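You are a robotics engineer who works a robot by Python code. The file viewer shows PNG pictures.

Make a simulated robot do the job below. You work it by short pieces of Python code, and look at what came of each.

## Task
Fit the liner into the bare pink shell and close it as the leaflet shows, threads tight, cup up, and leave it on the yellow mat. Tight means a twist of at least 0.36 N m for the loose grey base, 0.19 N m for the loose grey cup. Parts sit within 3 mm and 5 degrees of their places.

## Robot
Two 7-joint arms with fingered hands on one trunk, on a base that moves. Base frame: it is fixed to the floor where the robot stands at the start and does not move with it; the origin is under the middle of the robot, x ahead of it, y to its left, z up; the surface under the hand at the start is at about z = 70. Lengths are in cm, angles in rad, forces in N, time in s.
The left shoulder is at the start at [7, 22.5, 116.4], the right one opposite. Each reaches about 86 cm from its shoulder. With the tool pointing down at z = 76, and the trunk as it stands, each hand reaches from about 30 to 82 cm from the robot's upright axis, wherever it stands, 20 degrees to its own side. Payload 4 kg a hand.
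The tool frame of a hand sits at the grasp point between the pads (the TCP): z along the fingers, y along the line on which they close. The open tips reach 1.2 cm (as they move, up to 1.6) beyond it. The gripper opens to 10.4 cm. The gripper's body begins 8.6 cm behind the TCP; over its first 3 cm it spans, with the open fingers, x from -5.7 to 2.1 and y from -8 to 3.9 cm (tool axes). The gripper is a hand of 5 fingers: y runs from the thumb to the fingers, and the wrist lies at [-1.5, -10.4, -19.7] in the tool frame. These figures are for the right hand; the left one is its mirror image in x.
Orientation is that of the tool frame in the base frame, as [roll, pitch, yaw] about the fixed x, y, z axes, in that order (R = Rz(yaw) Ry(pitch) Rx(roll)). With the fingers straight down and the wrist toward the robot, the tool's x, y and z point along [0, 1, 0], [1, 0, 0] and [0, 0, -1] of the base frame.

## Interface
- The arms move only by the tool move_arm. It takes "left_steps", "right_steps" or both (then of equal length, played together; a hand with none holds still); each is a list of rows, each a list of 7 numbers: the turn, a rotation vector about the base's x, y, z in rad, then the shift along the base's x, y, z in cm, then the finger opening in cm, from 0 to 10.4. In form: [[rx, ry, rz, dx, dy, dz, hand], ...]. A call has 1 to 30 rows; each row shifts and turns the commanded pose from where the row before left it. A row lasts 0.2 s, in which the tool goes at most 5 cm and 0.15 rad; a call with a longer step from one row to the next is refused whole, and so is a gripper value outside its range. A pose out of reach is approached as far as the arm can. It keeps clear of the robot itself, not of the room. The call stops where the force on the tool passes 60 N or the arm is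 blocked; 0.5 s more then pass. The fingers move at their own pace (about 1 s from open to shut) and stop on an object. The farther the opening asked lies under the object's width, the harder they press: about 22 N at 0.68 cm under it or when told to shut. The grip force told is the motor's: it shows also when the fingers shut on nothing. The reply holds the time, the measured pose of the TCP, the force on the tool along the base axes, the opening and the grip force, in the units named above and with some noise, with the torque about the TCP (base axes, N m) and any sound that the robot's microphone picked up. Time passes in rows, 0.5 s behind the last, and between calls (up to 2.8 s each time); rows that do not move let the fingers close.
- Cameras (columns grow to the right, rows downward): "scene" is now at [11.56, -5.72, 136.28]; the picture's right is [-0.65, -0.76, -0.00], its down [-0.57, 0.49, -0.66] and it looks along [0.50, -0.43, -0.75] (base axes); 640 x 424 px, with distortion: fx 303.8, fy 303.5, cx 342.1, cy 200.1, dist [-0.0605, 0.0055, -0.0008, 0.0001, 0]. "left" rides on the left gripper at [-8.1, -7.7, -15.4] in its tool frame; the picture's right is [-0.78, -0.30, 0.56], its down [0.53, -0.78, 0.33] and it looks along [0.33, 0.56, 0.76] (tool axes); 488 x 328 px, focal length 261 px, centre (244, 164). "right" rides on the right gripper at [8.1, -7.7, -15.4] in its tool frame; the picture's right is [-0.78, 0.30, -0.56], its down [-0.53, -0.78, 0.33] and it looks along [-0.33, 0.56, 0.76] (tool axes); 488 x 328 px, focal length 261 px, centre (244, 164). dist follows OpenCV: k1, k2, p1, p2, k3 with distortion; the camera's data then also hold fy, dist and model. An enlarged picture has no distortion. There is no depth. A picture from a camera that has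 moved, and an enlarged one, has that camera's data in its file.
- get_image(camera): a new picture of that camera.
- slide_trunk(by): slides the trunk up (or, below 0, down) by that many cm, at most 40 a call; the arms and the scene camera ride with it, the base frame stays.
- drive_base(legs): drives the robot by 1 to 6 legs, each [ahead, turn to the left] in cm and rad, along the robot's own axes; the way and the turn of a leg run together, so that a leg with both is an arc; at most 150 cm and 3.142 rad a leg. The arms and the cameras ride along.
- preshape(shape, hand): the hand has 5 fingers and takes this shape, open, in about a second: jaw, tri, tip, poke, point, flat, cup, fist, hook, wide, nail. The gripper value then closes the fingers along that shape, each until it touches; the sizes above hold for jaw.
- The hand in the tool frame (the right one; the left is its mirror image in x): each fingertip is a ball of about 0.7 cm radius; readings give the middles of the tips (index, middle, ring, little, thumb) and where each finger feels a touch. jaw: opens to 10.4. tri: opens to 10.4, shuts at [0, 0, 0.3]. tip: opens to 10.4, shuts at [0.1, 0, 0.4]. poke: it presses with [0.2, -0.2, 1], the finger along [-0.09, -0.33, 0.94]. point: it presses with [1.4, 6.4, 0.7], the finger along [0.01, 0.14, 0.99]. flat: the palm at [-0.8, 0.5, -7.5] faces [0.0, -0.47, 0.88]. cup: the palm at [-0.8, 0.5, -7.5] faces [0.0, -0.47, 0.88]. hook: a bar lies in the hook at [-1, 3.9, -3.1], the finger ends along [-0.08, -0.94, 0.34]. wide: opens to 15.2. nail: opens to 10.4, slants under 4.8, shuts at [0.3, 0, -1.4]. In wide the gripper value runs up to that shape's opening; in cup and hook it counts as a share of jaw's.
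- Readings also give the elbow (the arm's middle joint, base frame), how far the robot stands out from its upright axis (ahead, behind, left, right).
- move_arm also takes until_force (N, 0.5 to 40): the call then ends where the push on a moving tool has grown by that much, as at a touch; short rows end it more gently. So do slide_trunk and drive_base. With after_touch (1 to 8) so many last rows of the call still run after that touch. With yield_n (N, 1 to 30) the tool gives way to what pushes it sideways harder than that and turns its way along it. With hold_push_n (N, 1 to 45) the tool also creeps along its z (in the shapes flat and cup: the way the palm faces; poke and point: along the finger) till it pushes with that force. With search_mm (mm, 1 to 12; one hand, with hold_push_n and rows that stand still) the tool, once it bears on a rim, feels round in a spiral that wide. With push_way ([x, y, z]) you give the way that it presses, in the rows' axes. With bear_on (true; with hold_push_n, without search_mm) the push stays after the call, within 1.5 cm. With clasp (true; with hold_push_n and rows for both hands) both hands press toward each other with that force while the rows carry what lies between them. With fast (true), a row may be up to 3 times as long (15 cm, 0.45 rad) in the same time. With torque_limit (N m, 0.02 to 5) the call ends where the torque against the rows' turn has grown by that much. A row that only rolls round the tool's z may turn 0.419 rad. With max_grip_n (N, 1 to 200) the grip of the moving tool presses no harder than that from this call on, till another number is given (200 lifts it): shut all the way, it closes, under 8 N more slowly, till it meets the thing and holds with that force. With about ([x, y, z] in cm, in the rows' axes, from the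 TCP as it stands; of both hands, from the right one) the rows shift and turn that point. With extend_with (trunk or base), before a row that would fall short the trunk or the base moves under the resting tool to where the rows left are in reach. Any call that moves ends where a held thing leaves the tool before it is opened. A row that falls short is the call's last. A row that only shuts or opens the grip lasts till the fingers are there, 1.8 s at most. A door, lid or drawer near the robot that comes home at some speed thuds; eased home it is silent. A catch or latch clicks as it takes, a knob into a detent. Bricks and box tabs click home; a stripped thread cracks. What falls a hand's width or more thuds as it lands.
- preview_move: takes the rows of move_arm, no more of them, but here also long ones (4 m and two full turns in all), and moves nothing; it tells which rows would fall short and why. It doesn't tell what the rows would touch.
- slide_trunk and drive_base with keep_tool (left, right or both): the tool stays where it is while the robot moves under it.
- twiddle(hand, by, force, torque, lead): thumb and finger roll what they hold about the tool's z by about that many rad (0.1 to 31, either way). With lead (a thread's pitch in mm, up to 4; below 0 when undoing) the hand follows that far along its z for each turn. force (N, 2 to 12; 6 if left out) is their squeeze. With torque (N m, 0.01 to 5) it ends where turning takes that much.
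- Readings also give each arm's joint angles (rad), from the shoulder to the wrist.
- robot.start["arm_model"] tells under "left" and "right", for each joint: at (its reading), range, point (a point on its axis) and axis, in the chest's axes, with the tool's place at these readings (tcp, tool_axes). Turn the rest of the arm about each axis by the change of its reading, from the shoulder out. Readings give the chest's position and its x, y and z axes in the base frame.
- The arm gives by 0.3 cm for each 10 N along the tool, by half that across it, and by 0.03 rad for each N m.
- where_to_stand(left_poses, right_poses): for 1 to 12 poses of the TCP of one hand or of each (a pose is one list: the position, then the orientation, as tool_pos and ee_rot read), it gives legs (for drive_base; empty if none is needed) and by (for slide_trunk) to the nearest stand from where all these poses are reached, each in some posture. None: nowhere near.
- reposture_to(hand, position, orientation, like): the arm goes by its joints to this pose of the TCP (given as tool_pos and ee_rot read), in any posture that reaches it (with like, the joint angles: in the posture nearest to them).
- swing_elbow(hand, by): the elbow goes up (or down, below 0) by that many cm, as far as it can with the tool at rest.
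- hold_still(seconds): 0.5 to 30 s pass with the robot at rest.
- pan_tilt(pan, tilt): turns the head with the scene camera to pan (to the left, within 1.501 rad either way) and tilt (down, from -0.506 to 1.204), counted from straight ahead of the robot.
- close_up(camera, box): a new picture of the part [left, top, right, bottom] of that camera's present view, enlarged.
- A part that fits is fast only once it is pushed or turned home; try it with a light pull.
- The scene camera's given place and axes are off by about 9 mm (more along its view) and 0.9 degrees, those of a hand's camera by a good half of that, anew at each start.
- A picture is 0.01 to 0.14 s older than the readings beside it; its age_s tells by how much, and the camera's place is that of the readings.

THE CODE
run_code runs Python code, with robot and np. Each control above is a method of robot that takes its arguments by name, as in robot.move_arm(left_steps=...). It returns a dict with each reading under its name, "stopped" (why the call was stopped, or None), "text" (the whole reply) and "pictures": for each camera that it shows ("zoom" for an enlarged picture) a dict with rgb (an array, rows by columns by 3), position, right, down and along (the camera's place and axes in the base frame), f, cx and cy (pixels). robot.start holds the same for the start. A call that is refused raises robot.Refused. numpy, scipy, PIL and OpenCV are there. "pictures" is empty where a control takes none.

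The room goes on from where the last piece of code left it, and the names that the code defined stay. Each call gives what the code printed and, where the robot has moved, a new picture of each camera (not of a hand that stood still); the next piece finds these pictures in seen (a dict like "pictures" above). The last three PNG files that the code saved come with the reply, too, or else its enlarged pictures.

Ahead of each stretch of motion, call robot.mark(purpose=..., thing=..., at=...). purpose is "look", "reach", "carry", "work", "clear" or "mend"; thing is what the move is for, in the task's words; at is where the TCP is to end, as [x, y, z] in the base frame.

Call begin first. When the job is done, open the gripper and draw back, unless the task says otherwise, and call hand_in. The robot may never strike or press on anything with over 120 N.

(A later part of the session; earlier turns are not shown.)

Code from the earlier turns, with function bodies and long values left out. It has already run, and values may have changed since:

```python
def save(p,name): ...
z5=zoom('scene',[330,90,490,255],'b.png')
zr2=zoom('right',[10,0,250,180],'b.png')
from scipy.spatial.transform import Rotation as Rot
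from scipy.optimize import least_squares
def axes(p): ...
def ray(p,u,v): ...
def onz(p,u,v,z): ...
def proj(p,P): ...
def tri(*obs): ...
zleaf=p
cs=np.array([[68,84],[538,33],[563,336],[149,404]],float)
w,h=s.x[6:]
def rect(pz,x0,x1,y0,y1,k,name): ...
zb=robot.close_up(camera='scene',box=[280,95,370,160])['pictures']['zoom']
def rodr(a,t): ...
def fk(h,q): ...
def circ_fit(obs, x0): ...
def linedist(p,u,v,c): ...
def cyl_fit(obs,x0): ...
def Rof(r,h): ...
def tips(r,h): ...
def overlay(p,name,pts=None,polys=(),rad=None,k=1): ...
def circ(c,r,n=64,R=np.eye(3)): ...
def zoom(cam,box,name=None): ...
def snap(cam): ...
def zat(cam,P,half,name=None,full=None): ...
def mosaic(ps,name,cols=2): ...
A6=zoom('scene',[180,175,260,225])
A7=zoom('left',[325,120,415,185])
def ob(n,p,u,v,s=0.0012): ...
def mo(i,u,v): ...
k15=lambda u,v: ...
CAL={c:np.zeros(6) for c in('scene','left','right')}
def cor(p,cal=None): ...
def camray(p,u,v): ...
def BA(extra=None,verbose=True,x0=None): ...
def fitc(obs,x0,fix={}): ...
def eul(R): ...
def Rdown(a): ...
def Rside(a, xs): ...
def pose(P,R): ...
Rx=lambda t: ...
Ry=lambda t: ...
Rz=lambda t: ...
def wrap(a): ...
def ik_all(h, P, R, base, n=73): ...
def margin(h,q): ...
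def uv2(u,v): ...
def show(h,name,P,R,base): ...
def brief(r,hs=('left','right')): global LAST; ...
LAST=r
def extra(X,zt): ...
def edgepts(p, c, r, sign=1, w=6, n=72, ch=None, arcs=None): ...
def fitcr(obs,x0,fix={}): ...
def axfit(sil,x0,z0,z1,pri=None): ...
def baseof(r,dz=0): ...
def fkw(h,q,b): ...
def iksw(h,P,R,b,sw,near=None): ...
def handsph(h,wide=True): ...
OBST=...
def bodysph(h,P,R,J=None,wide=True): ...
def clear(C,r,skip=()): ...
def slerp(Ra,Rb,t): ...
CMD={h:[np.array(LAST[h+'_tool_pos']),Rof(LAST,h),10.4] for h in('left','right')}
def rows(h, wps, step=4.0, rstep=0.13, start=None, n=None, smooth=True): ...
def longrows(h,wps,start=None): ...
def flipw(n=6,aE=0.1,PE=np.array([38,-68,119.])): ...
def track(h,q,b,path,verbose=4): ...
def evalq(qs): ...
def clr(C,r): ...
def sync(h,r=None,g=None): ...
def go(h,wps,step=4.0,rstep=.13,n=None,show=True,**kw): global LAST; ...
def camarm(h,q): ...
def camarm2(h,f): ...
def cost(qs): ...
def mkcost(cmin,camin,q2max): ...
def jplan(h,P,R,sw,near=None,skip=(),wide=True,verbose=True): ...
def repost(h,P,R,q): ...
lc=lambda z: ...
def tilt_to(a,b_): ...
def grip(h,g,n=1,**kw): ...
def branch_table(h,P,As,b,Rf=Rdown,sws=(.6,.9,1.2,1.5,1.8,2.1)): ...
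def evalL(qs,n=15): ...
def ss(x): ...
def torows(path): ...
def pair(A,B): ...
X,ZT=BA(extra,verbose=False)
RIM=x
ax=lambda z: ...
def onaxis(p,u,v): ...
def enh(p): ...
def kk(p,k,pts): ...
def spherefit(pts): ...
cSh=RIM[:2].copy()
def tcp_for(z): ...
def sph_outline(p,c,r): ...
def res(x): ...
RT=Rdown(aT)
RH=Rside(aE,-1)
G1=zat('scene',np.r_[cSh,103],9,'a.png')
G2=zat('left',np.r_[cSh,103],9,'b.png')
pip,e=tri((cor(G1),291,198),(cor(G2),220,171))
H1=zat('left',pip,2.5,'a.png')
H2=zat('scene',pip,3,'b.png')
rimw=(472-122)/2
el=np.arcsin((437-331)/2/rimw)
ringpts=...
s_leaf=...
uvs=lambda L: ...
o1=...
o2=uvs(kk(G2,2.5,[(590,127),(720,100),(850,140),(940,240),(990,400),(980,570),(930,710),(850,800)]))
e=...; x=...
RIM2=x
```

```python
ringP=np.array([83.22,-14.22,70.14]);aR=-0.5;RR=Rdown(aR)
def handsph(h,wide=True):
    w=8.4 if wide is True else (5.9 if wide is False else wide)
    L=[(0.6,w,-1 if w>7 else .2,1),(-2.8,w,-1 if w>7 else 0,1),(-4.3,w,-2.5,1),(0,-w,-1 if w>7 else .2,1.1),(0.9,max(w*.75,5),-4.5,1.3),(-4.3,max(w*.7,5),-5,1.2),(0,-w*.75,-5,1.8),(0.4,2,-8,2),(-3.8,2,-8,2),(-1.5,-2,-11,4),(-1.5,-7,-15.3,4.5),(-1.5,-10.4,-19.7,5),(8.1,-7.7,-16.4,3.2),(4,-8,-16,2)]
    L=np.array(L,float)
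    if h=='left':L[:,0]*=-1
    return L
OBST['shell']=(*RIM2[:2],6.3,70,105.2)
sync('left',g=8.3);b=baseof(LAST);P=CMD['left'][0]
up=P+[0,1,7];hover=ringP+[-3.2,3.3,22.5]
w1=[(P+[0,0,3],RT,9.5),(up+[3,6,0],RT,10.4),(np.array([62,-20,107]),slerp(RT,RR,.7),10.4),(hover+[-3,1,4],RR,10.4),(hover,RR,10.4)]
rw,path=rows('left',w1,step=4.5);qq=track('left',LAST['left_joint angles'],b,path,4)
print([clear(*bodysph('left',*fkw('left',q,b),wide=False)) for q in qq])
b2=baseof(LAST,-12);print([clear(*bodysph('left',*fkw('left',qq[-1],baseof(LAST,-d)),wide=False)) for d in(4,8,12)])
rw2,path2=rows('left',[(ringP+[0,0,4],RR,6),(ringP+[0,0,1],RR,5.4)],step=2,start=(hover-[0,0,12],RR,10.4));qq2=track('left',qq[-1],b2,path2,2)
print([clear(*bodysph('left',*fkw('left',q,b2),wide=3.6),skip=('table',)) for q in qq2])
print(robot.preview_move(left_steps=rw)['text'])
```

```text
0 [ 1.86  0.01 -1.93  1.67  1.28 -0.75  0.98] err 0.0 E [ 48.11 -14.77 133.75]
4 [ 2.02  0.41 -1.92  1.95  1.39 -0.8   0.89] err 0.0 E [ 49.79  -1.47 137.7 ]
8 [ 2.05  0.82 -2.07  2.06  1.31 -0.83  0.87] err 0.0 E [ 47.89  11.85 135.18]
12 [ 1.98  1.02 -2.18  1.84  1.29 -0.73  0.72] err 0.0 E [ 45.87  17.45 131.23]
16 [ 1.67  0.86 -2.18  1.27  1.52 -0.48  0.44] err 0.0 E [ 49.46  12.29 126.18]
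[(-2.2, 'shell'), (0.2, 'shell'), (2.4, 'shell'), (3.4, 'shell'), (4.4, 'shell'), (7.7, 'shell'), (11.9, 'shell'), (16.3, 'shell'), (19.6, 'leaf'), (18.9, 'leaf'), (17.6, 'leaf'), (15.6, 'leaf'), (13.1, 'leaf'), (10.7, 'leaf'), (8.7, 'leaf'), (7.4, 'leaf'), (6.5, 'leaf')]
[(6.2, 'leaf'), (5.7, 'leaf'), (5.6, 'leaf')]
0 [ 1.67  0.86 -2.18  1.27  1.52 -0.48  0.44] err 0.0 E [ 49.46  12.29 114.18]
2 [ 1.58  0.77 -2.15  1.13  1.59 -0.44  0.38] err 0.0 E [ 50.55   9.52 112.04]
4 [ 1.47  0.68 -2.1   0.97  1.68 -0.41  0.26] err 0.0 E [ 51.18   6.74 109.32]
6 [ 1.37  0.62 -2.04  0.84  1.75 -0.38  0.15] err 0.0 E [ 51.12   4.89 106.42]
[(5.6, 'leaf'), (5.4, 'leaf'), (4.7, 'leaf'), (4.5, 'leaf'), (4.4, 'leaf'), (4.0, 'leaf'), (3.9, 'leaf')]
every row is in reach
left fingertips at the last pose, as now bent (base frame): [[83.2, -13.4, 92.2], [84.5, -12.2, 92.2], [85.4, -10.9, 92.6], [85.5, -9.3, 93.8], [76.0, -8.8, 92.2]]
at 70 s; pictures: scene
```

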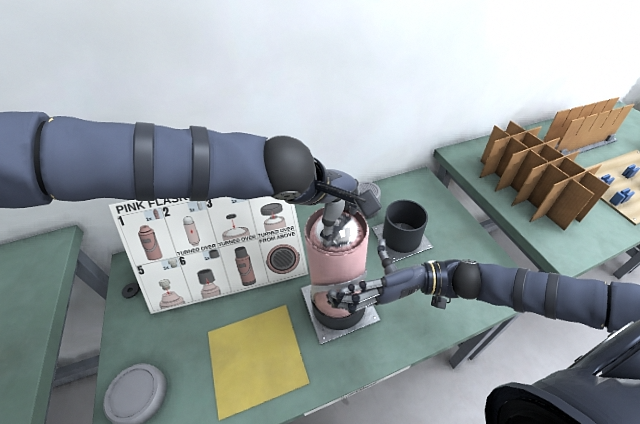

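```python
robot.mark(purpose='reach',thing='black ring',at=[83.2,-14.2,70.8])
go('left',w1,step=4.5,show=False)
r=brief(robot.preshape(shape='nail',hand='left'),('left',))
r=brief(robot.slide_trunk(by=-12,keep_tool='right'));sync('left',g=10.4)
```

```text
left pos [79.85, -10.84, 92.69] rot [3.141, 0.0, 1.071] F [0.5, 0.2, 0.0] T [0.0, 0.0, -0.01] w 10.26 g 0.1
   q [1.616, 0.888, -2.072, 1.285, 1.443, -0.52, 0.456] E [49.23, 13.07, 125.07] {'left_shape': 'nail', 'left_fingertips': [[-0.02, 5.69, 0.24], [0.91, -0.26, -4.44], [2.39, -0.8, -5.13], [3.64, -0.97, -5.51], [0.05, -6.01, 0.15]]}
t 74.1 base [4.56, -19.15, -0.386] chest [4.49, -19.3, 125.13]
left pos [79.82, -10.83, 80.86] rot [3.141, 0.0, 1.071] F [-0.1, -0.2, 0.2] T [-0.03, -0.01, -0.02] w 10.23 g 0.0
   q [1.641, 0.881, -2.11, 1.286, 1.464, -0.506, 0.457] E [49.5, 12.8, 113.25] {'left_shape': 'nail', 'left_fingertips': [[-0.02, 5.69, 0.24], [0.94, -0.32, -4.64], [2.47, -0.68, -5.43], [3.62, -0.78, -6.11], [0.05, -6.02, 0.09]]}
right pos [36.87, -52.98, 93.04] rot [2.459, 1.568, 2.563] F [-0.3, -0.2, 0.0] T [0.01, -0.03, -0.01] w 15.19 g 0.1
   q [-0.185, 1.388, -0.391, 2.173, 0.145, 0.545, -0.721] E [-9.31, -73.27, 105.89] {'right_shape': 'wide', 'right_fingertips': [[0.59, 8.22, -1.39], [-1.1, 8.34, -1.24], [-2.83, 8.31, -1.68], [-4.5, 7.53, -3.61], [-0.05, -8.31, -1.52]]}
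t 76.5 base [4.56, -19.15, -0.386] chest [4.37, -19.19, 113.05]
at 77 s; pictures: scene, left
```

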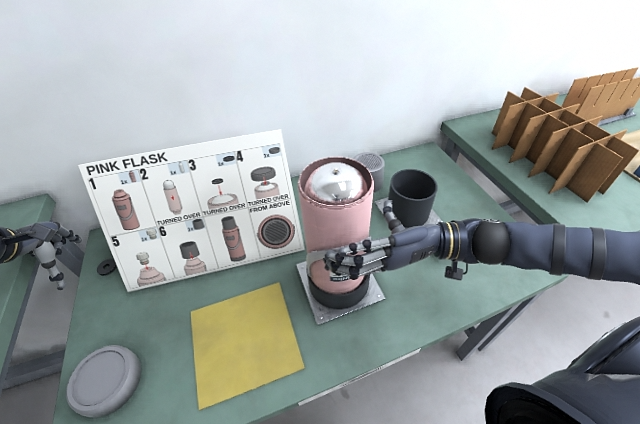

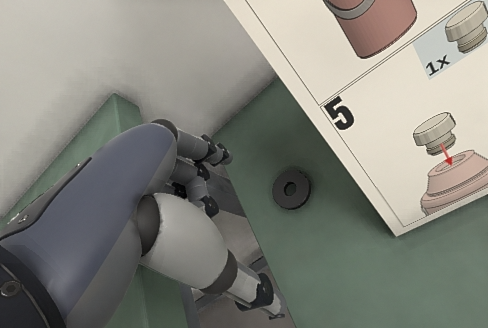

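```python
S5=snap('scene');L5=snap('left')
I1=zat('left',ringP+[0,0,.7],4,full=L5);I2=zoom('left',[340,170,450,245]);I3=zoom('scene',[290,148,385,212]);I4=zoom('scene',[85,245,165,300])
mosaic([I1,I2,I3,I4],'a.png');overlay(cor(I3),'b.png',[[40.15,-52.04,105.14]],[circ(RIM2[:3],RIM2[3])],k=2)
print(proj(cor(I1),X['ring']),proj(cor(I2),X['leafBL'])+[640,0],proj(cor(I2),X['leafBL0'])+[640,0],proj(cor(I4),X['ring'])+[640,430])
```

```text
[[234.7  168.12]] [[923.7  246.68]] [[885.66 285.27]] [[818.98 596.37]]
at 77 s; pictures: a.png, b.png
```

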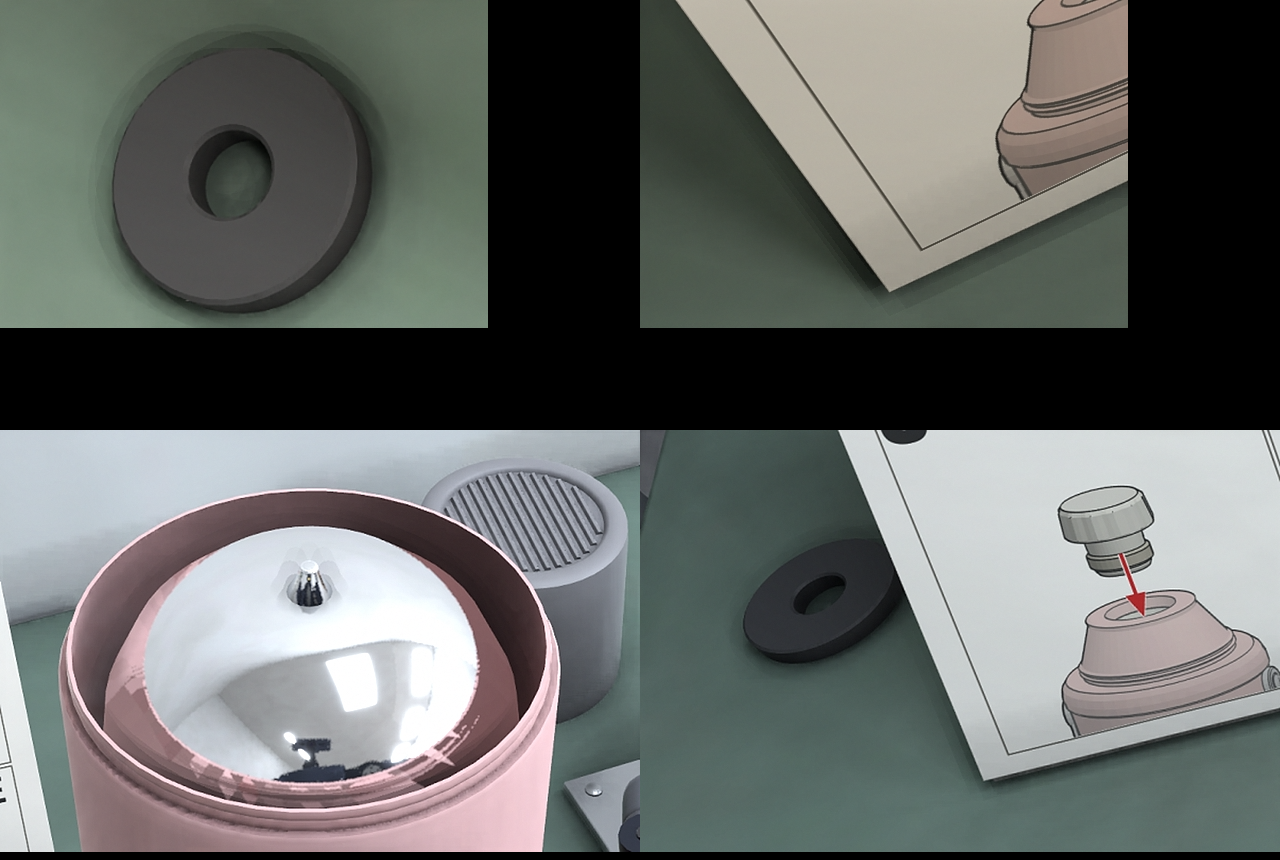

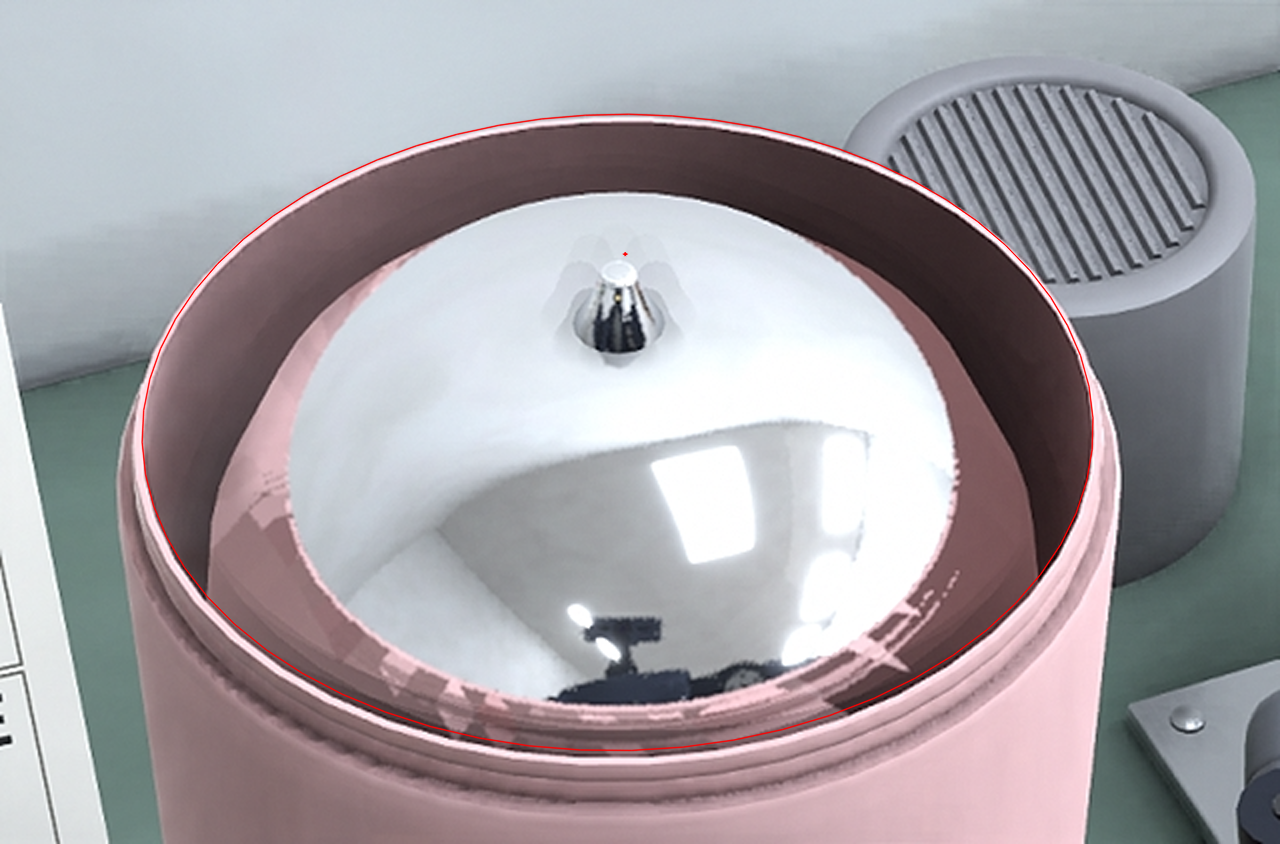

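```python
ob('ring',I1,229,172,s=.0015);ob('leafBL',I2,*mo(1,921,250),s=.0015);ob('leafBL0',I2,*mo(1,890,292),s=.0015);ob('ring',I4,*mo(3,819,593));ob('leafBL',I4,*mo(3,1008,754));ob('leafBL0',I4,*mo(3,984,780))
ob('lFL',I3,*mo(2,593,789));ob('pip',I3,309,136);ob('pip',H1,233,164,s=.002);ob('pip',H2,279,231,s=.002)
ob('lFL',G1,537.7,251);ob('lFL',G2,314,7.7,s=.002);ob('lNL',G2,419,9,s=.002)
X,ZT=BA(extra,verbose=False);print(ZT,CAL);print('ring',X['ring'],'pip',X['pip'],'holder',(X['sNL']+X['sFR'])/2)
print(onz(cor(I1),229,172,X['ring'][2]))
x=RIM2.copy()
for it in range(2): x,e=fitcr([(q,edgepts(q,x[:3],x[3],1,5)) for q in(G1,G2,I3)],x)
print('rim',x,e);RIM2=x
x1,e=fitcr([(I3,edgepts(I3,x[:3],x[3],1,5))],x,{3:x[3]});print(x1)
o,d=ray(cor(I3),309,136);t=(x1[:2]-o[:2])@d[:2]/(d[:2]@d[:2]);print('pip on the axis',o+t*d-x1[:3])
```

```text
70.0943991042147 {'scene': array([ 0.45, -0.34, -0.28,  0.  ,  0.  , -0.  ]), 'left': array([ 0.15, -0.28, -0.62, -0.  , -0.  ,  0.  ]), 'right': array([-0.1 , -0.39, -0.47,  0.01, -0.  ,  0.01])}
ring [ 83.3  -14.19  70.81] pip [ 40.62 -52.37 104.42] holder [ 40.59 -52.72  70.59]
[ 83.32 -14.18  70.81]
rim [ 40.61 -52.33 102.27   5.6 ] 0.016
[ 40.65 -52.35 102.23   5.6 ]
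pip on the axis [-0.02 -0.02  2.16]
at 77 s; pictures: none, as the robot has not moved
```

```python
ringP=np.array([83.31,-14.19,70.1])
go('left',[(ringP+[-.3,.3,5],RR,6.5),(ringP+[0,0,1.9],RR,5.5)],step=2)
L6=snap('left');I5=zat('left',ringP+[0,0,.7],6,full=L6)
overlay(cor(I5),'a.png',tips(LAST,'left')[[0,4]],[circ(X['ring'],2.18),circ(X['ring'],.75)],rad=.7,k=2.5);print(tips(LAST,'left')[[0,4]])
```

```text
> left joints allow a turn about the tool's z of: [0.0, 0.0]
left pos [83.42, -14.34, 71.95] rot [3.141, 0.0, 1.071] F [-0.6, -0.1, 0.0] T [-0.03, 0.02, 0.0] w 5.51 g 0.1
   q [1.351, 0.637, -1.96, 0.852, 1.665, -0.422, 0.182] E [50.97, 5.61, 106.29] {'left_shape': 'nail', 'left_fingertips': [[-0.08, 3.51, -0.93], [0.94, -0.32, -4.64], [2.49, -0.66, -5.59], [3.64, -0.83, -6.22], [0.01, -3.64, -0.92]], "left joints allow a turn about the tool's z of": [0.0, 0.0]}
t 78.9 base [4.56, -19.15, -0.386] chest [4.36, -19.2, 113.06]
[[ 86.46 -16.09  72.88]
 [ 80.23 -12.59  72.87]]
at 79 s; pictures: scene, left, a.png
```

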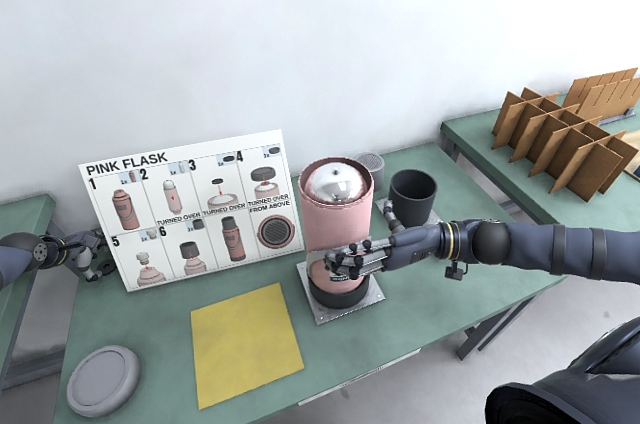

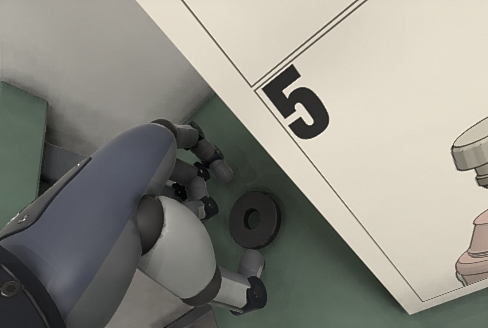

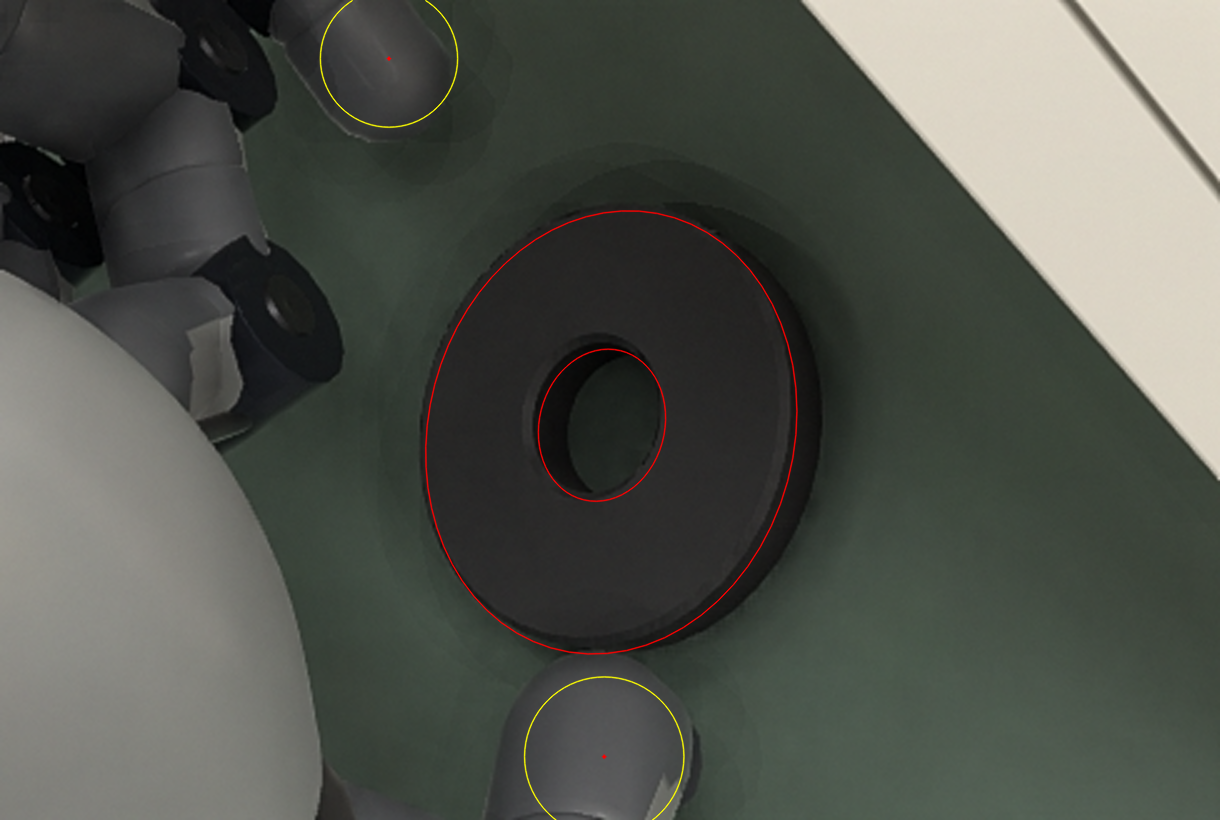

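```python
go('left',[(ringP+[0,0,-.6],RR,5.5)],step=.4,until_force=2.5)
r=robot.move_arm(left_steps=[[0,0,0,0,0,0,3.0]]*6,max_grip_n=5,hold_push_n=3);brief(r,('left',));sync('left',g=3.0)
I5=zat('left',ringP+[0,0,.7],5,'a.png')
```

```text
STOPPED: stopped in row 7 (left hand): the force on the tool changed by as much as was asked; the commanded pose now lies on the row's line, as far along as the tool got
  > left joints allow a turn about the tool's z of: [0.0, 0.0]
  > stopped in row 7 (left hand): the force on the tool changed by as much as was asked; the commanded pose now lies on the row's line, as far along as the tool got
left pos [83.4, -14.47, 70.05] rot [3.141, 0.0, 1.071] F [-0.4, 1.0, -0.8] T [0.02, 0.01, 0.01] w 5.53 g 0.0
   q [1.295, 0.606, -1.922, 0.785, 1.691, -0.407, 0.126] E [51.12, 4.61, 104.37] {'left_shape': 'nail', 'left_fingertips': [[-0.08, 3.51, -0.93], [0.94, -0.32, -4.64], [2.49, -0.66, -5.59], [3.69, -0.78, -6.15], [0.01, -3.64, -0.92]], "left joints allow a turn about the tool's z of": [0.0, 0.0]}
t 80.9 base [4.56, -19.15, -0.386] chest [4.34, -19.19, 113.05]
  > left joints allow a turn about the tool's z of: [0.0, 0.0]
left pos [83.49, -14.4, 70.06] rot [3.136, 0.0, 1.072] F [-1.0, 0.6, 3.0] T [-0.08, -0.09, -0.02] w 3.51 g 5.3
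   q [1.293, 0.607, -1.92, 0.785, 1.689, -0.405, 0.126] E [51.19, 4.55, 104.73] {'left_mean force': [-1.45, 0.76, 3.49], 'left_shape': 'nail', 'left_fingertips': [[-0.23, 2.41, -1.38], [0.95, -0.32, -5.71], [2.54, -0.51, -6.39], [3.7, -0.53, -6.99], [-0.13, -2.74, -1.46]], 'left_touch': [[-0.23, 1.99, -0.67], None, None, None, [0.16, -2.24, -0.73]], "left joints allow a turn about the tool's z of": [0.0, 0.0]}
t 83.2 base [4.56, -19.15, -0.386] chest [4.28, -19.33, 113.13]
at 83 s; pictures: scene, left, a.png
```

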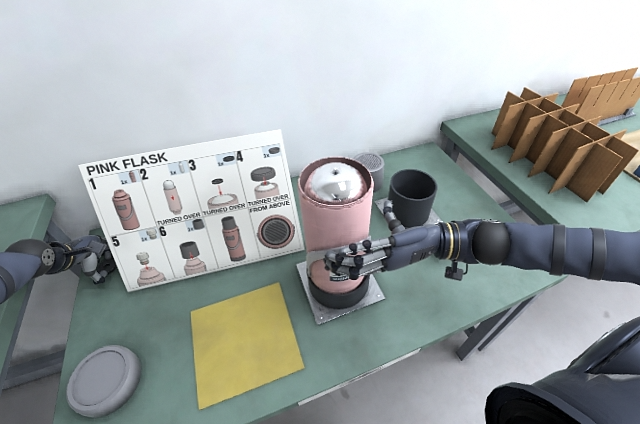

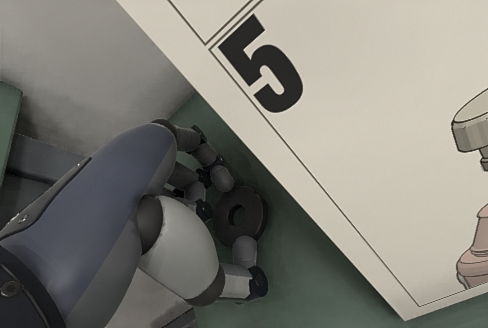

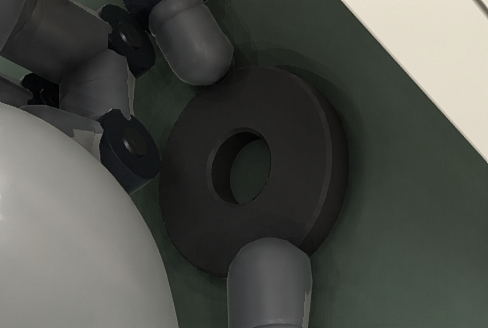

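```python
Pm,Rm=np.array(LAST['left_tool_pos']),Rof(LAST,'left')
c=onz(cor(I5),239,168,70.81);print('ring',c,'in tool',Rm.T@(c-Pm))
robot.mark(purpose='mend',thing='black ring',at=[83.4,-14.3,69.6])
go('left',[(Pm+[0,0,.15],RR,4.8)],n=2)
print(tips(LAST,'left')[[0,4]])
I5=zat('left',ringP+[0,0,.7],5,'a.png')
```

```text
ring [ 83.33 -14.21  70.81] in tool [ 0.09 -0.22 -0.75]
  > left joints allow a turn about the tool's z of: [0.0, 0.0]
left pos [83.5, -14.39, 70.04] rot [-3.136, -0.004, 1.072] F [0.0, 0.1, -0.4] T [-0.01, -0.02, -0.01] w 4.93 g 0.1
   q [1.297, 0.604, -1.918, 0.782, 1.689, -0.417, 0.122] E [50.95, 4.4, 104.97] {'left_shape': 'nail', 'left_fingertips': [[-0.13, 3.17, -1.42], [0.9, -0.41, -5.14], [2.46, -0.67, -6.11], [3.75, -0.88, -6.6], [-0.07, -3.35, -1.33]], "left joints allow a turn about the tool's z of": [0.0, 0.0]}
t 84.1 base [4.56, -19.15, -0.386] chest [4.42, -19.35, 113.16]
[[ 86.23 -16.03  71.44]
 [ 80.53 -12.86  71.39]]
at 84 s; pictures: scene, left, a.png
```

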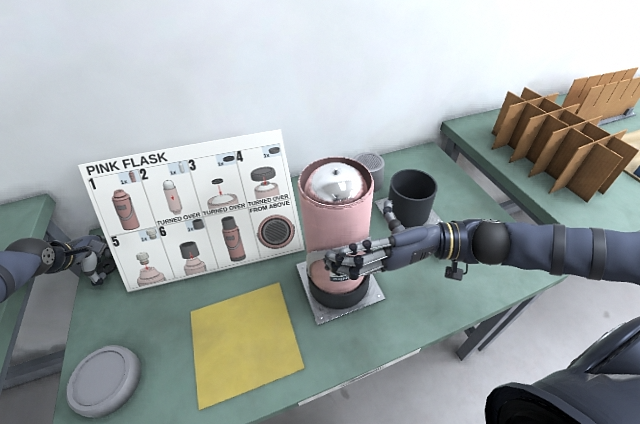

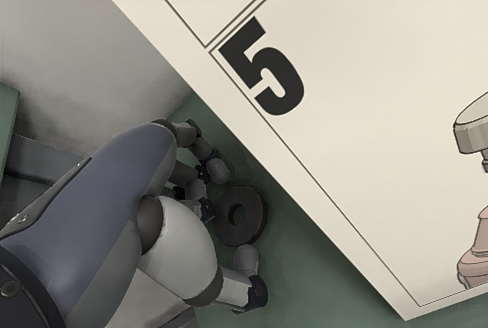

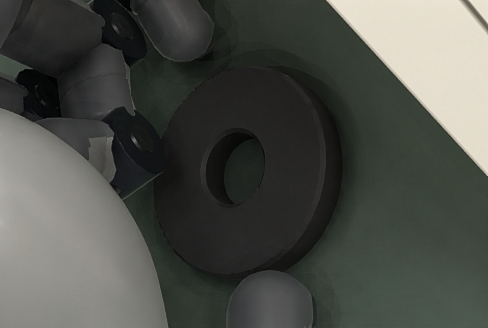

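```python
robot.mark(purpose='reach',thing='black ring',at=[83.4,-14.2,69.6])
r=robot.move_arm(left_steps=[[0,0,0,-.05,.2,-.2,4.8]]+[[0,0,0,0,0,0,4.8]]*4,hold_push_n=3);brief(r,('left',))
r=robot.move_arm(left_steps=[[0,0,0,0,0,0,2.5]]*3,max_grip_n=5,hold_push_n=3);brief(r,('left',));sync('left',g=2.5)
I5=zat('left',ringP+[0,0,.7],5,'a.png')
```

```text
> left joints allow a turn about the tool's z of: [0.0, 0.0]
left pos [83.45, -14.27, 69.28] rot [-3.136, -0.004, 1.072] F [-1.2, 0.5, 2.3] T [0.05, 0.05, -0.01] w 4.86 g 0.0
   q [1.274, 0.597, -1.901, 0.756, 1.703, -0.414, 0.091] E [50.7, 4.52, 104.39] {'left_mean force': [-0.26, 0.1, 0.41], 'left_shape': 'nail', 'left_fingertips': [[-0.03, 3.09, -1.48], [0.97, -0.32, -4.75], [2.5, -0.69, -5.5], [3.73, -0.83, -6.27], [-0.08, -3.3, -1.39]], 'left_touch': [None, None, None, None, [0.37, -2.74, -0.58]], "left joints allow a turn about the tool's z of": [0.0, 0.0]}
t 85.4 base [4.56, -19.15, -0.386] chest [4.3, -19.37, 113.02]
  > left joints allow a turn about the tool's z of: [0.0, 0.0]
left pos [83.37, -14.21, 69.31] rot [-3.137, -0.004, 1.072] F [0.1, -0.3, 2.0] T [-0.04, -0.04, 0.01] w 3.92 g 5.0
   q [1.272, 0.599, -1.902, 0.759, 1.702, -0.408, 0.094] E [50.58, 4.43, 103.84] {'left_mean force': [0.33, 0.29, 2.09], 'left_shape': 'nail', 'left_fingertips': [[-0.21, 2.58, -1.49], [0.96, -0.28, -5.49], [2.49, -0.7, -6.25], [3.55, -0.83, -6.77], [-0.2, -2.7, -1.46]], 'left_touch': [[-0.34, 2.18, -1.13], None, None, None, [-0.18, -2.12, -1.51]], "left joints allow a turn about the tool's z of": [0.0, 0.0]}
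t 86.7 base [4.56, -19.15, -0.386] chest [4.34, -19.38, 113.02]
at 87 s; pictures: scene, left, a.png
```

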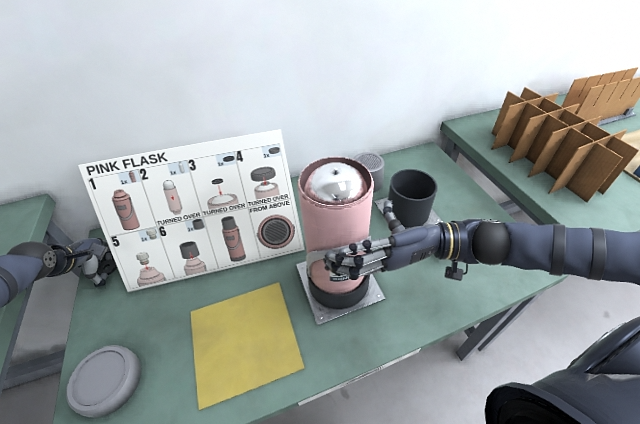

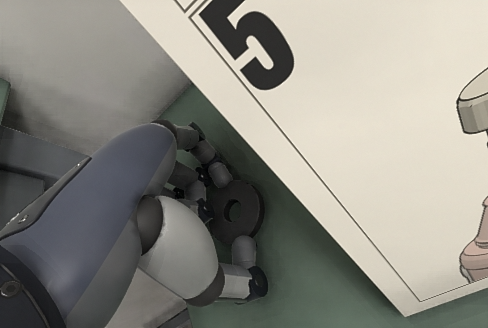

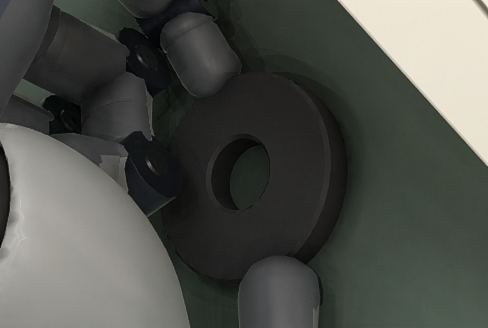

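```python
robot.mark(purpose='carry',thing='black ring',at=[40.6,-52.4,103])
sync('left',g=2.5);P=CMD['left'][0]
go('left',[(P+[0,0,2.4],RR,2.5)],step=.8,show=False)
go('left',[(P+[-3,2.5,10],RR,2.5)],step=2.2)
Pm,Rm=np.array(LAST['left_tool_pos']),Rof(LAST,'left')
I6=zat('left',Pm+[0,0,1.4],4,'a.png');I7=zat('scene',Pm+[0,0,1.4],5,'b.png')
```

```text
> left joints allow a turn about the tool's z of: [0.0, -1.92]
left pos [80.19, -11.67, 79.3] rot [3.14, 0.006, 1.075] F [0.3, -0.2, -0.1] T [0.0, 0.0, 0.0] w 3.84 g 4.9
   q [1.559, 0.862, -2.026, 1.241, 1.442, -0.51, 0.442] E [49.56, 12.4, 112.14] {'left_shape': 'nail', 'left_fingertips': [[-0.15, 2.61, -1.43], [0.93, -0.16, -5.7], [2.51, -0.47, -6.43], [3.67, -0.61, -6.95], [-0.2, -2.7, -1.46]], 'left_touch': [[-0.24, 2.24, -1.41], None, None, None, [-0.29, -2.08, -1.41]], "left joints allow a turn about the tool's z of": [0.0, -1.92]}
t 89.0 base [4.56, -19.15, -0.386] chest [4.44, -19.28, 113.16]
at 89 s; pictures: scene, left, a.png, b.png
```

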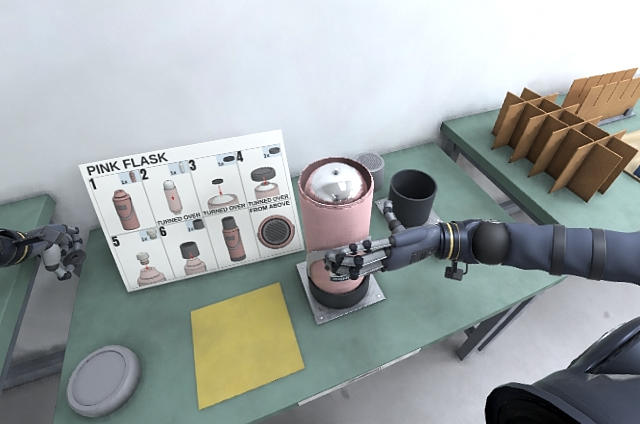

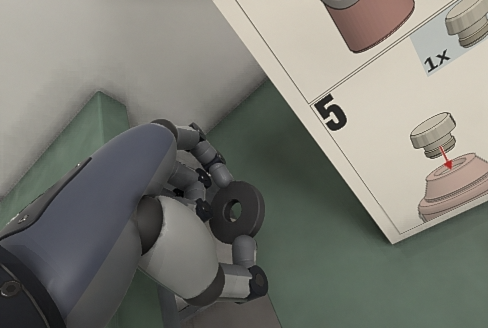

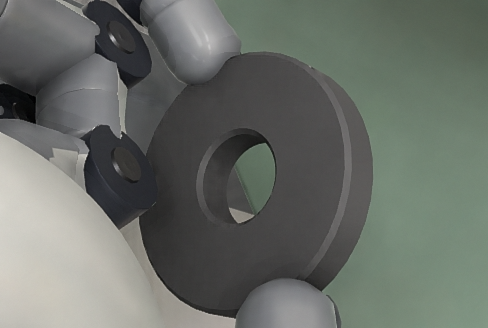

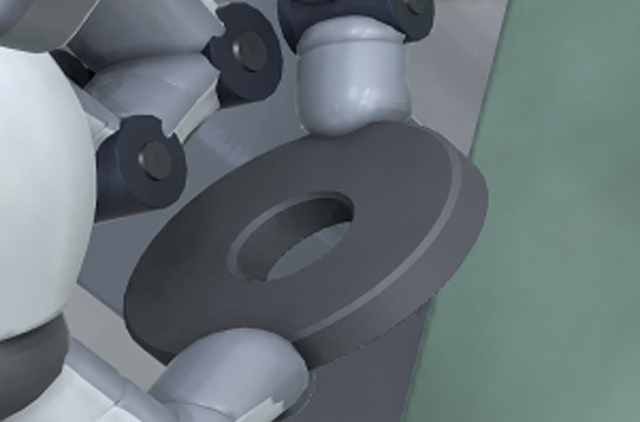

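```python
ro=fitcr([(I1,[(116,185),(135,115),(190,66),(255,52),(320,80),(351,145),(340,215),(290,277),(215,300),(145,270)])],[83.3,-14.2,70.8,2.1],{2:70.81});ri=fitcr([(I1,[(184,178),(198,140),(235,124),(265,135),(275,165),(260,205),(225,222),(195,211)])],[83.3,-14.2,70.8,.8],{2:70.81});print(ro,ri)
def fit3(obs,c0,R0=np.eye(3)):
    # obs: (pic, uv list, radius, height along normal)
    pre=[(*ray(cor(p),u,v),r,hh) for p,uv,r,hh in obs for u,v in uv]
    def res(x):
        n=R0@Rot.from_rotvec([x[3],x[4],0]).as_matrix()[:,2];o_=[]
        for o,d,r,hh in pre:
            c=x[:3]+n*hh;t=(c-o)@n/(d@n);o_.append(np.linalg.norm(o+t*d-c)-r)
        return o_
    s=least_squares(res,np.r_[c0,0,0],loss='soft_l1',f_scale=.04);return s.x[:3],R0@Rot.from_rotvec([s.x[3],s.x[4],0]).as_matrix()[:,2],np.round(np.abs(s.fun).mean(),3)
oL=[(I6,[(235,56),(290,66),(328,105),(343,165),(335,225),(305,275),(215,310),(167,280),(145,225),(162,125)],ro[0][3],0),(I6,[(243,128),(268,140),(277,170),(265,205),(235,230),(205,215),(196,185),(210,148)],ri[0][3],0)]
oS=[(I7,[(130,305),(165,235),(235,172),(380,125),(430,135),(452,175),(430,235),(370,295),(305,332),(150,345)],ro[0][3],0),(I7,[(226,260),(250,220),(300,194),(340,192),(355,210),(330,250),(280,280),(240,282)],ri[0][3],0)]
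for o_ in(oL,oS,oL+oS):
    c,n,e=fit3(o_,Pm+[0,0,1.5]);print(Rm.T@(c-Pm),Rm.T@n,e)
c,n,e=fit3(oL,Pm+[0,0,1.5]);RG=dict(c=Rm.T@(c-Pm),n=Rm.T@n)
```

```text
(array([ 83.32, -14.16,  70.81,   2.13]), 0.016) (array([ 83.32, -14.17,  70.81,   0.84]), 0.011)
[ 0.02 -0.15 -1.53] [ 0.06 -0.03 -1.  ] 0.022
[ 0.58  0.52 -0.72] [ 0.01 -0.   -1.  ] 0.03
[ 0.16  0.03 -1.24] [ 0.01 -0.01 -1.  ] 0.038
at 89 s; pictures: none, as the robot has not moved
```

```python
RG=dict(c=np.array([.02,-.1,-1.5]))
r=brief(robot.slide_trunk(by=13,keep_tool='right'));sync('left');sync('right')
b=baseof(LAST);pip=np.array([40.63,-52.36,104.4]);RP=Rdown(-1.45);P=CMD['left'][0]
hoverP=pip+[0,0,3.2]-RP@RG['c']
wl=[(P+[-6,2,8],RR,2.5),(np.array([58,-25,108]),slerp(RR,RP,.4),2.5),(hoverP+[1,4,2],RP,2.5),(hoverP,RP,2.5)]
rwL,pathL=rows('left',wl,step=4);N=len(rwL)
gS=np.array([40.62,-52.45,92.6])-.3*RH[:,2]
rwR,pathR=rows('right',[(gS,RH,14.0)],n=8);pathR=pathR+[pathR[-1]]*(N-8);rwR=torows(pathR)
qq=track('left',LAST['left_joint angles'],b,pathL,4);print([clear(*bodysph('left',*fkw('left',q,b),wide=3),skip=('shell',)) for q in qq])
print(hoverP,robot.preview_move(left_steps=rwL,right_steps=rwR)['text'])
```

```text
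left pos [80.26, -11.52, 92.12] rot [3.139, 0.01, 1.071] F [-0.9, 0.2, 0.5] T [-0.04, -0.01, 0.0] w 3.8 g 5.1
   q [1.571, 0.862, -2.04, 1.244, 1.452, -0.51, 0.442] E [49.66, 12.38, 125.0] {'left_shape': 'nail', 'left_fingertips': [[-0.15, 2.61, -1.43], [0.93, -0.16, -5.7], [2.51, -0.47, -6.43], [3.67, -0.61, -6.95], [-0.11, -2.73, -1.47]], 'left_touch': [[-0.15, 2.07, -1.35], None, None, None, [-0.23, -2.09, -1.48]]}
right pos [36.85, -52.96, 92.96] rot [1.691, 1.569, 1.795] F [0.2, -1.0, -0.2] T [0.02, 0.01, 0.02] w 15.19 g 0.1
   q [-0.086, 1.096, -0.634, 1.845, -0.096, 0.7, -0.768] E [-8.33, -69.43, 109.3] {'right_shape': 'wide', 'right_fingertips': [[0.59, 8.22, -1.39], [-1.1, 8.34, -1.24], [-2.83, 8.31, -1.68], [-4.5, 7.53, -3.61], [-0.05, -8.31, -1.52]]}
t 91.4 base [4.56, -19.15, -0.386] chest [4.37, -19.42, 125.68]
0 [ 1.57  0.87 -2.04  1.24  1.46 -0.51  0.43] err 0.0 E [ 49.54  12.3  124.75]
4 [ 1.84  1.08 -2.05  1.77  1.26 -0.76  0.65] err 0.0 E [ 45.51  18.69 129.37]
8 [ 1.94  0.95 -1.98  2.04  1.27 -0.87  0.78] err 0.0 E [ 47.32  15.16 132.32]
12 [ 1.91  0.6  -1.89  2.02  1.3  -0.84  0.83] err 0.0 E [ 50.79   4.28 134.43]
16 [ 1.84  0.19 -1.81  1.77  1.4  -0.79  0.66] err 0.0 E [ 50.38  -9.34 133.82]
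17 [ 1.8   0.08 -1.82  1.67  1.39 -0.78  0.68] err 0.0 E [ 49.47 -12.9  132.86]
[(6.7, 'leaf'), (8.9, 'leaf'), (11.5, 'leaf'), (13.3, 'leaf'), (14.8, 'leaf'), (16.2, 'leaf'), (17.7, 'leaf'), (19.3, 'leaf'), (20.9, 'leaf'), (21.9, 'leaf'), (22.4, 'leaf'), (22.9, 'leaf'), (23.3, 'leaf'), (23.7, 'leaf'), (24.2, 'leaf'), (24.6, 'leaf'), (24.4, 'leaf'), (24.0, 'leaf')]
[ 40.62 -52.46 106.1 ] every row is in reach
left fingertips at the last pose, as now bent (base frame): [[40.7, -55.2, 107.6], [41.4, -52.3, 111.9], [43.0, -51.8, 112.6], [44.1, -51.6, 113.2], [40.1, -49.9, 107.7]]
right fingertips at the last pose, as now bent (base frame): [[38.2, -44.6, 92.0], [38.3, -44.5, 93.7], [37.9, -44.5, 95.4], [36.1, -45.4, 97.1], [39.7, -61.0, 92.6]]
at 91 s; pictures: scene, left
```

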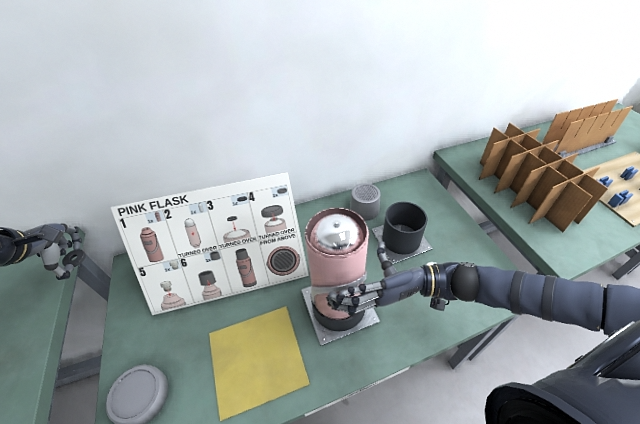

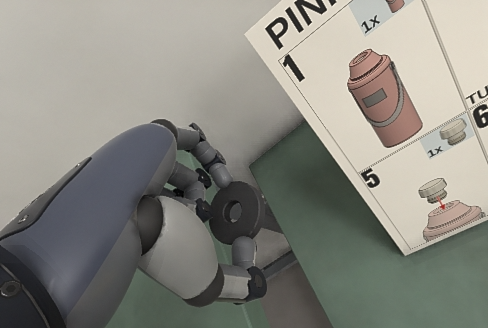

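```python
def oncyl(p,u,v,c,r):
    o,d=ray(cor(p),u,v);A=d[:2]@d[:2];B=(o[:2]-c)@d[:2];C=(o[:2]-c)@(o[:2]-c)-r*r;t=(-B-np.sqrt(max(B*B-A*C,0)))/A;Q=o+t*d
    return round(float(np.degrees(np.arctan2(Q[1]-c[1],Q[0]-c[0]))%360)),round(float(Q[2]),1)
print([oncyl(z5,u,v,cSh,6.6) for u,v in[(390,197),(360,200),(330,205),(300,212),(280,220),(250,245)]])
print([oncyl(zr2,u,v,cSh,6.6) for u,v in[(150,2),(190,50),(230,95),(270,145),(286,185)]])
J1=zoom('right',[0,60,340,328],'a.png')
```

```text
[(186, 92.8), (153, 94.2), (132, 93.8), (112, 92.3), (98, 90.5), (72, 84.9)]
[(148, 94.0), (173, 93.9), (193, 92.8), (218, 89.8), (242, 84.6)]
at 91 s; pictures: a.png
```

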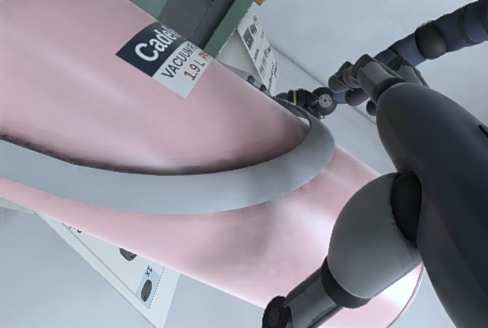

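```python
gS=np.array([40.62,-52.45,93.6])-.4*RH[:,2]
rwR,pathR=rows('right',[(gS,RH,14.0)],n=8);pathR=pathR+[pathR[-1]]*(N-8);rwR=torows(pathR)
robot.mark(purpose='carry',thing='black ring',at=[float(a) for a in hoverP])
r=brief(robot.move_arm(left_steps=rwL,right_steps=rwR));CMD['left']=list(pathL[-1]);CMD['right']=list(pathR[-1])
if not r['stopped']:
    robot.mark(purpose='reach',thing='pink shell',at=[float(a) for a in gS])
    r=robot.move_arm(right_steps=[[0,0,0,0,0,0,g] for g in(13,12.4,11.8,11.2,10.2,10.2)],max_grip_n=22);CMD['right'][2]=10.2;brief(r,('right',))
```

```text
> left joints allow a turn about the tool's z of: [1.745, -1.396]
  > right joints allow a turn about the tool's z of: [4.189, -0.698]
left pos [40.67, -52.77, 106.33] rot [-3.141, -0.004, 0.121] F [0.3, 0.7, -0.4] T [0.0, 0.0, -0.03] w 3.76 g 5.5
   q [1.785, 0.068, -1.805, 1.655, 1.37, -0.792, 0.681] E [49.44, -12.95, 132.82] {'left_shape': 'nail', 'left_fingertips': [[-0.15, 2.61, -1.43], [0.93, -0.16, -5.7], [2.51, -0.47, -6.43], [3.67, -0.61, -6.95], [-0.2, -2.65, -1.49]], 'left_touch': [[-0.05, 2.07, -1.36], None, None, None, [-0.23, -2.13, -1.46]], "left joints allow a turn about the tool's z of": [1.745, -1.396]}
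right pos [40.42, -52.6, 93.67] rot [2.459, 1.568, 2.563] F [0.9, 1.4, -0.4] T [0.0, -0.02, 0.01] w 14.01 g 0.0
   q [0.051, 1.037, -0.702, 1.801, -0.159, 0.661, -0.677] E [-5.89, -69.57, 108.09] {'right_shape': 'wide', 'right_fingertips': [[0.57, 7.56, -0.9], [-1.12, 7.73, -0.82], [-2.76, 7.77, -1.13], [-4.33, 7.16, -3.04], [0.01, -7.81, -0.88]], "right joints allow a turn about the tool's z of": [4.189, -0.698]}
t 96.0 base [4.56, -19.15, -0.386] chest [4.33, -19.24, 126.17]
  > right joints allow a turn about the tool's z of: [4.189, -0.698]
right pos [40.31, -52.61, 93.63] rot [-2.407, 1.571, -2.304] F [-0.8, 0.9, 0.5] T [-0.05, -0.03, 0.03] w 12.7 g 4.9
   q [0.049, 1.037, -0.7, 1.803, -0.159, 0.66, -0.679] E [-5.89, -69.57, 108.09] {'right_mean force': [-0.78, 0.43, 0.2], 'right_shape': 'wide', 'right_fingertips': [[0.56, 6.96, -0.49], [-1.12, 7.01, -0.42], [-2.71, 6.72, -0.41], [-4.31, 6.32, -2.42], [-0.01, -6.34, -0.2]], 'right_touch': [[1.08, 5.63, -3.09], None, None, [-4.46, 4.83, -3.0], [0.06, -5.77, -0.03]], "right joints allow a turn about the tool's z of": [4.189, -0.698]}
t 98.6 base [4.56, -19.15, -0.386] chest [4.29, -19.27, 126.17]
at 99 s; pictures: scene, right, left
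```

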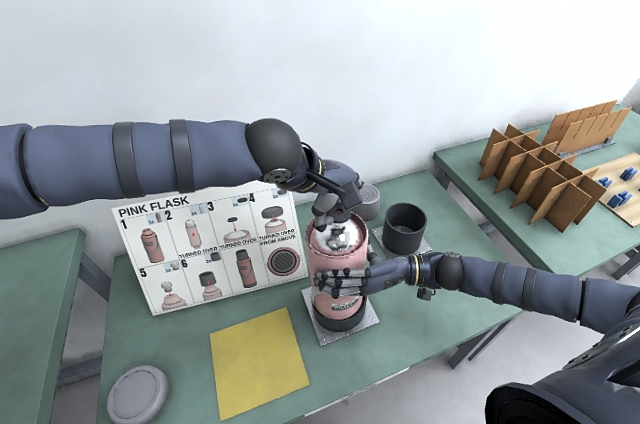

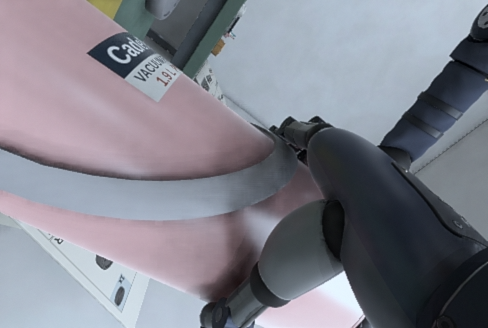

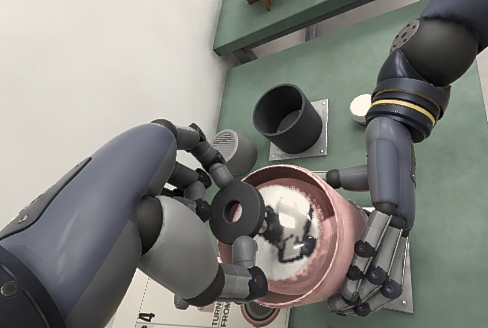

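```python
Pm,Rm=np.array(LAST['left_tool_pos']),Rof(LAST,'left')
K1=zat('left',pip+[0,0,1],8);K2=zat('scene',pip+[0,0,0],8)
rc=Pm+Rm@RG['c']
overlay(cor(K1),'a.png',[pip],[circ(rc,2.13),circ(rc,.84),circ(RIM2[:3],RIM2[3])],k=2.5);overlay(cor(K2),'b.png',[pip],[circ(rc,2.13),circ(rc,.84),circ(RIM2[:3],RIM2[3])],k=2)
K3=zoom('scene',[295,240,425,325],'c.png')
```

```text
at 99 s; pictures: a.png, b.png, c.png
```

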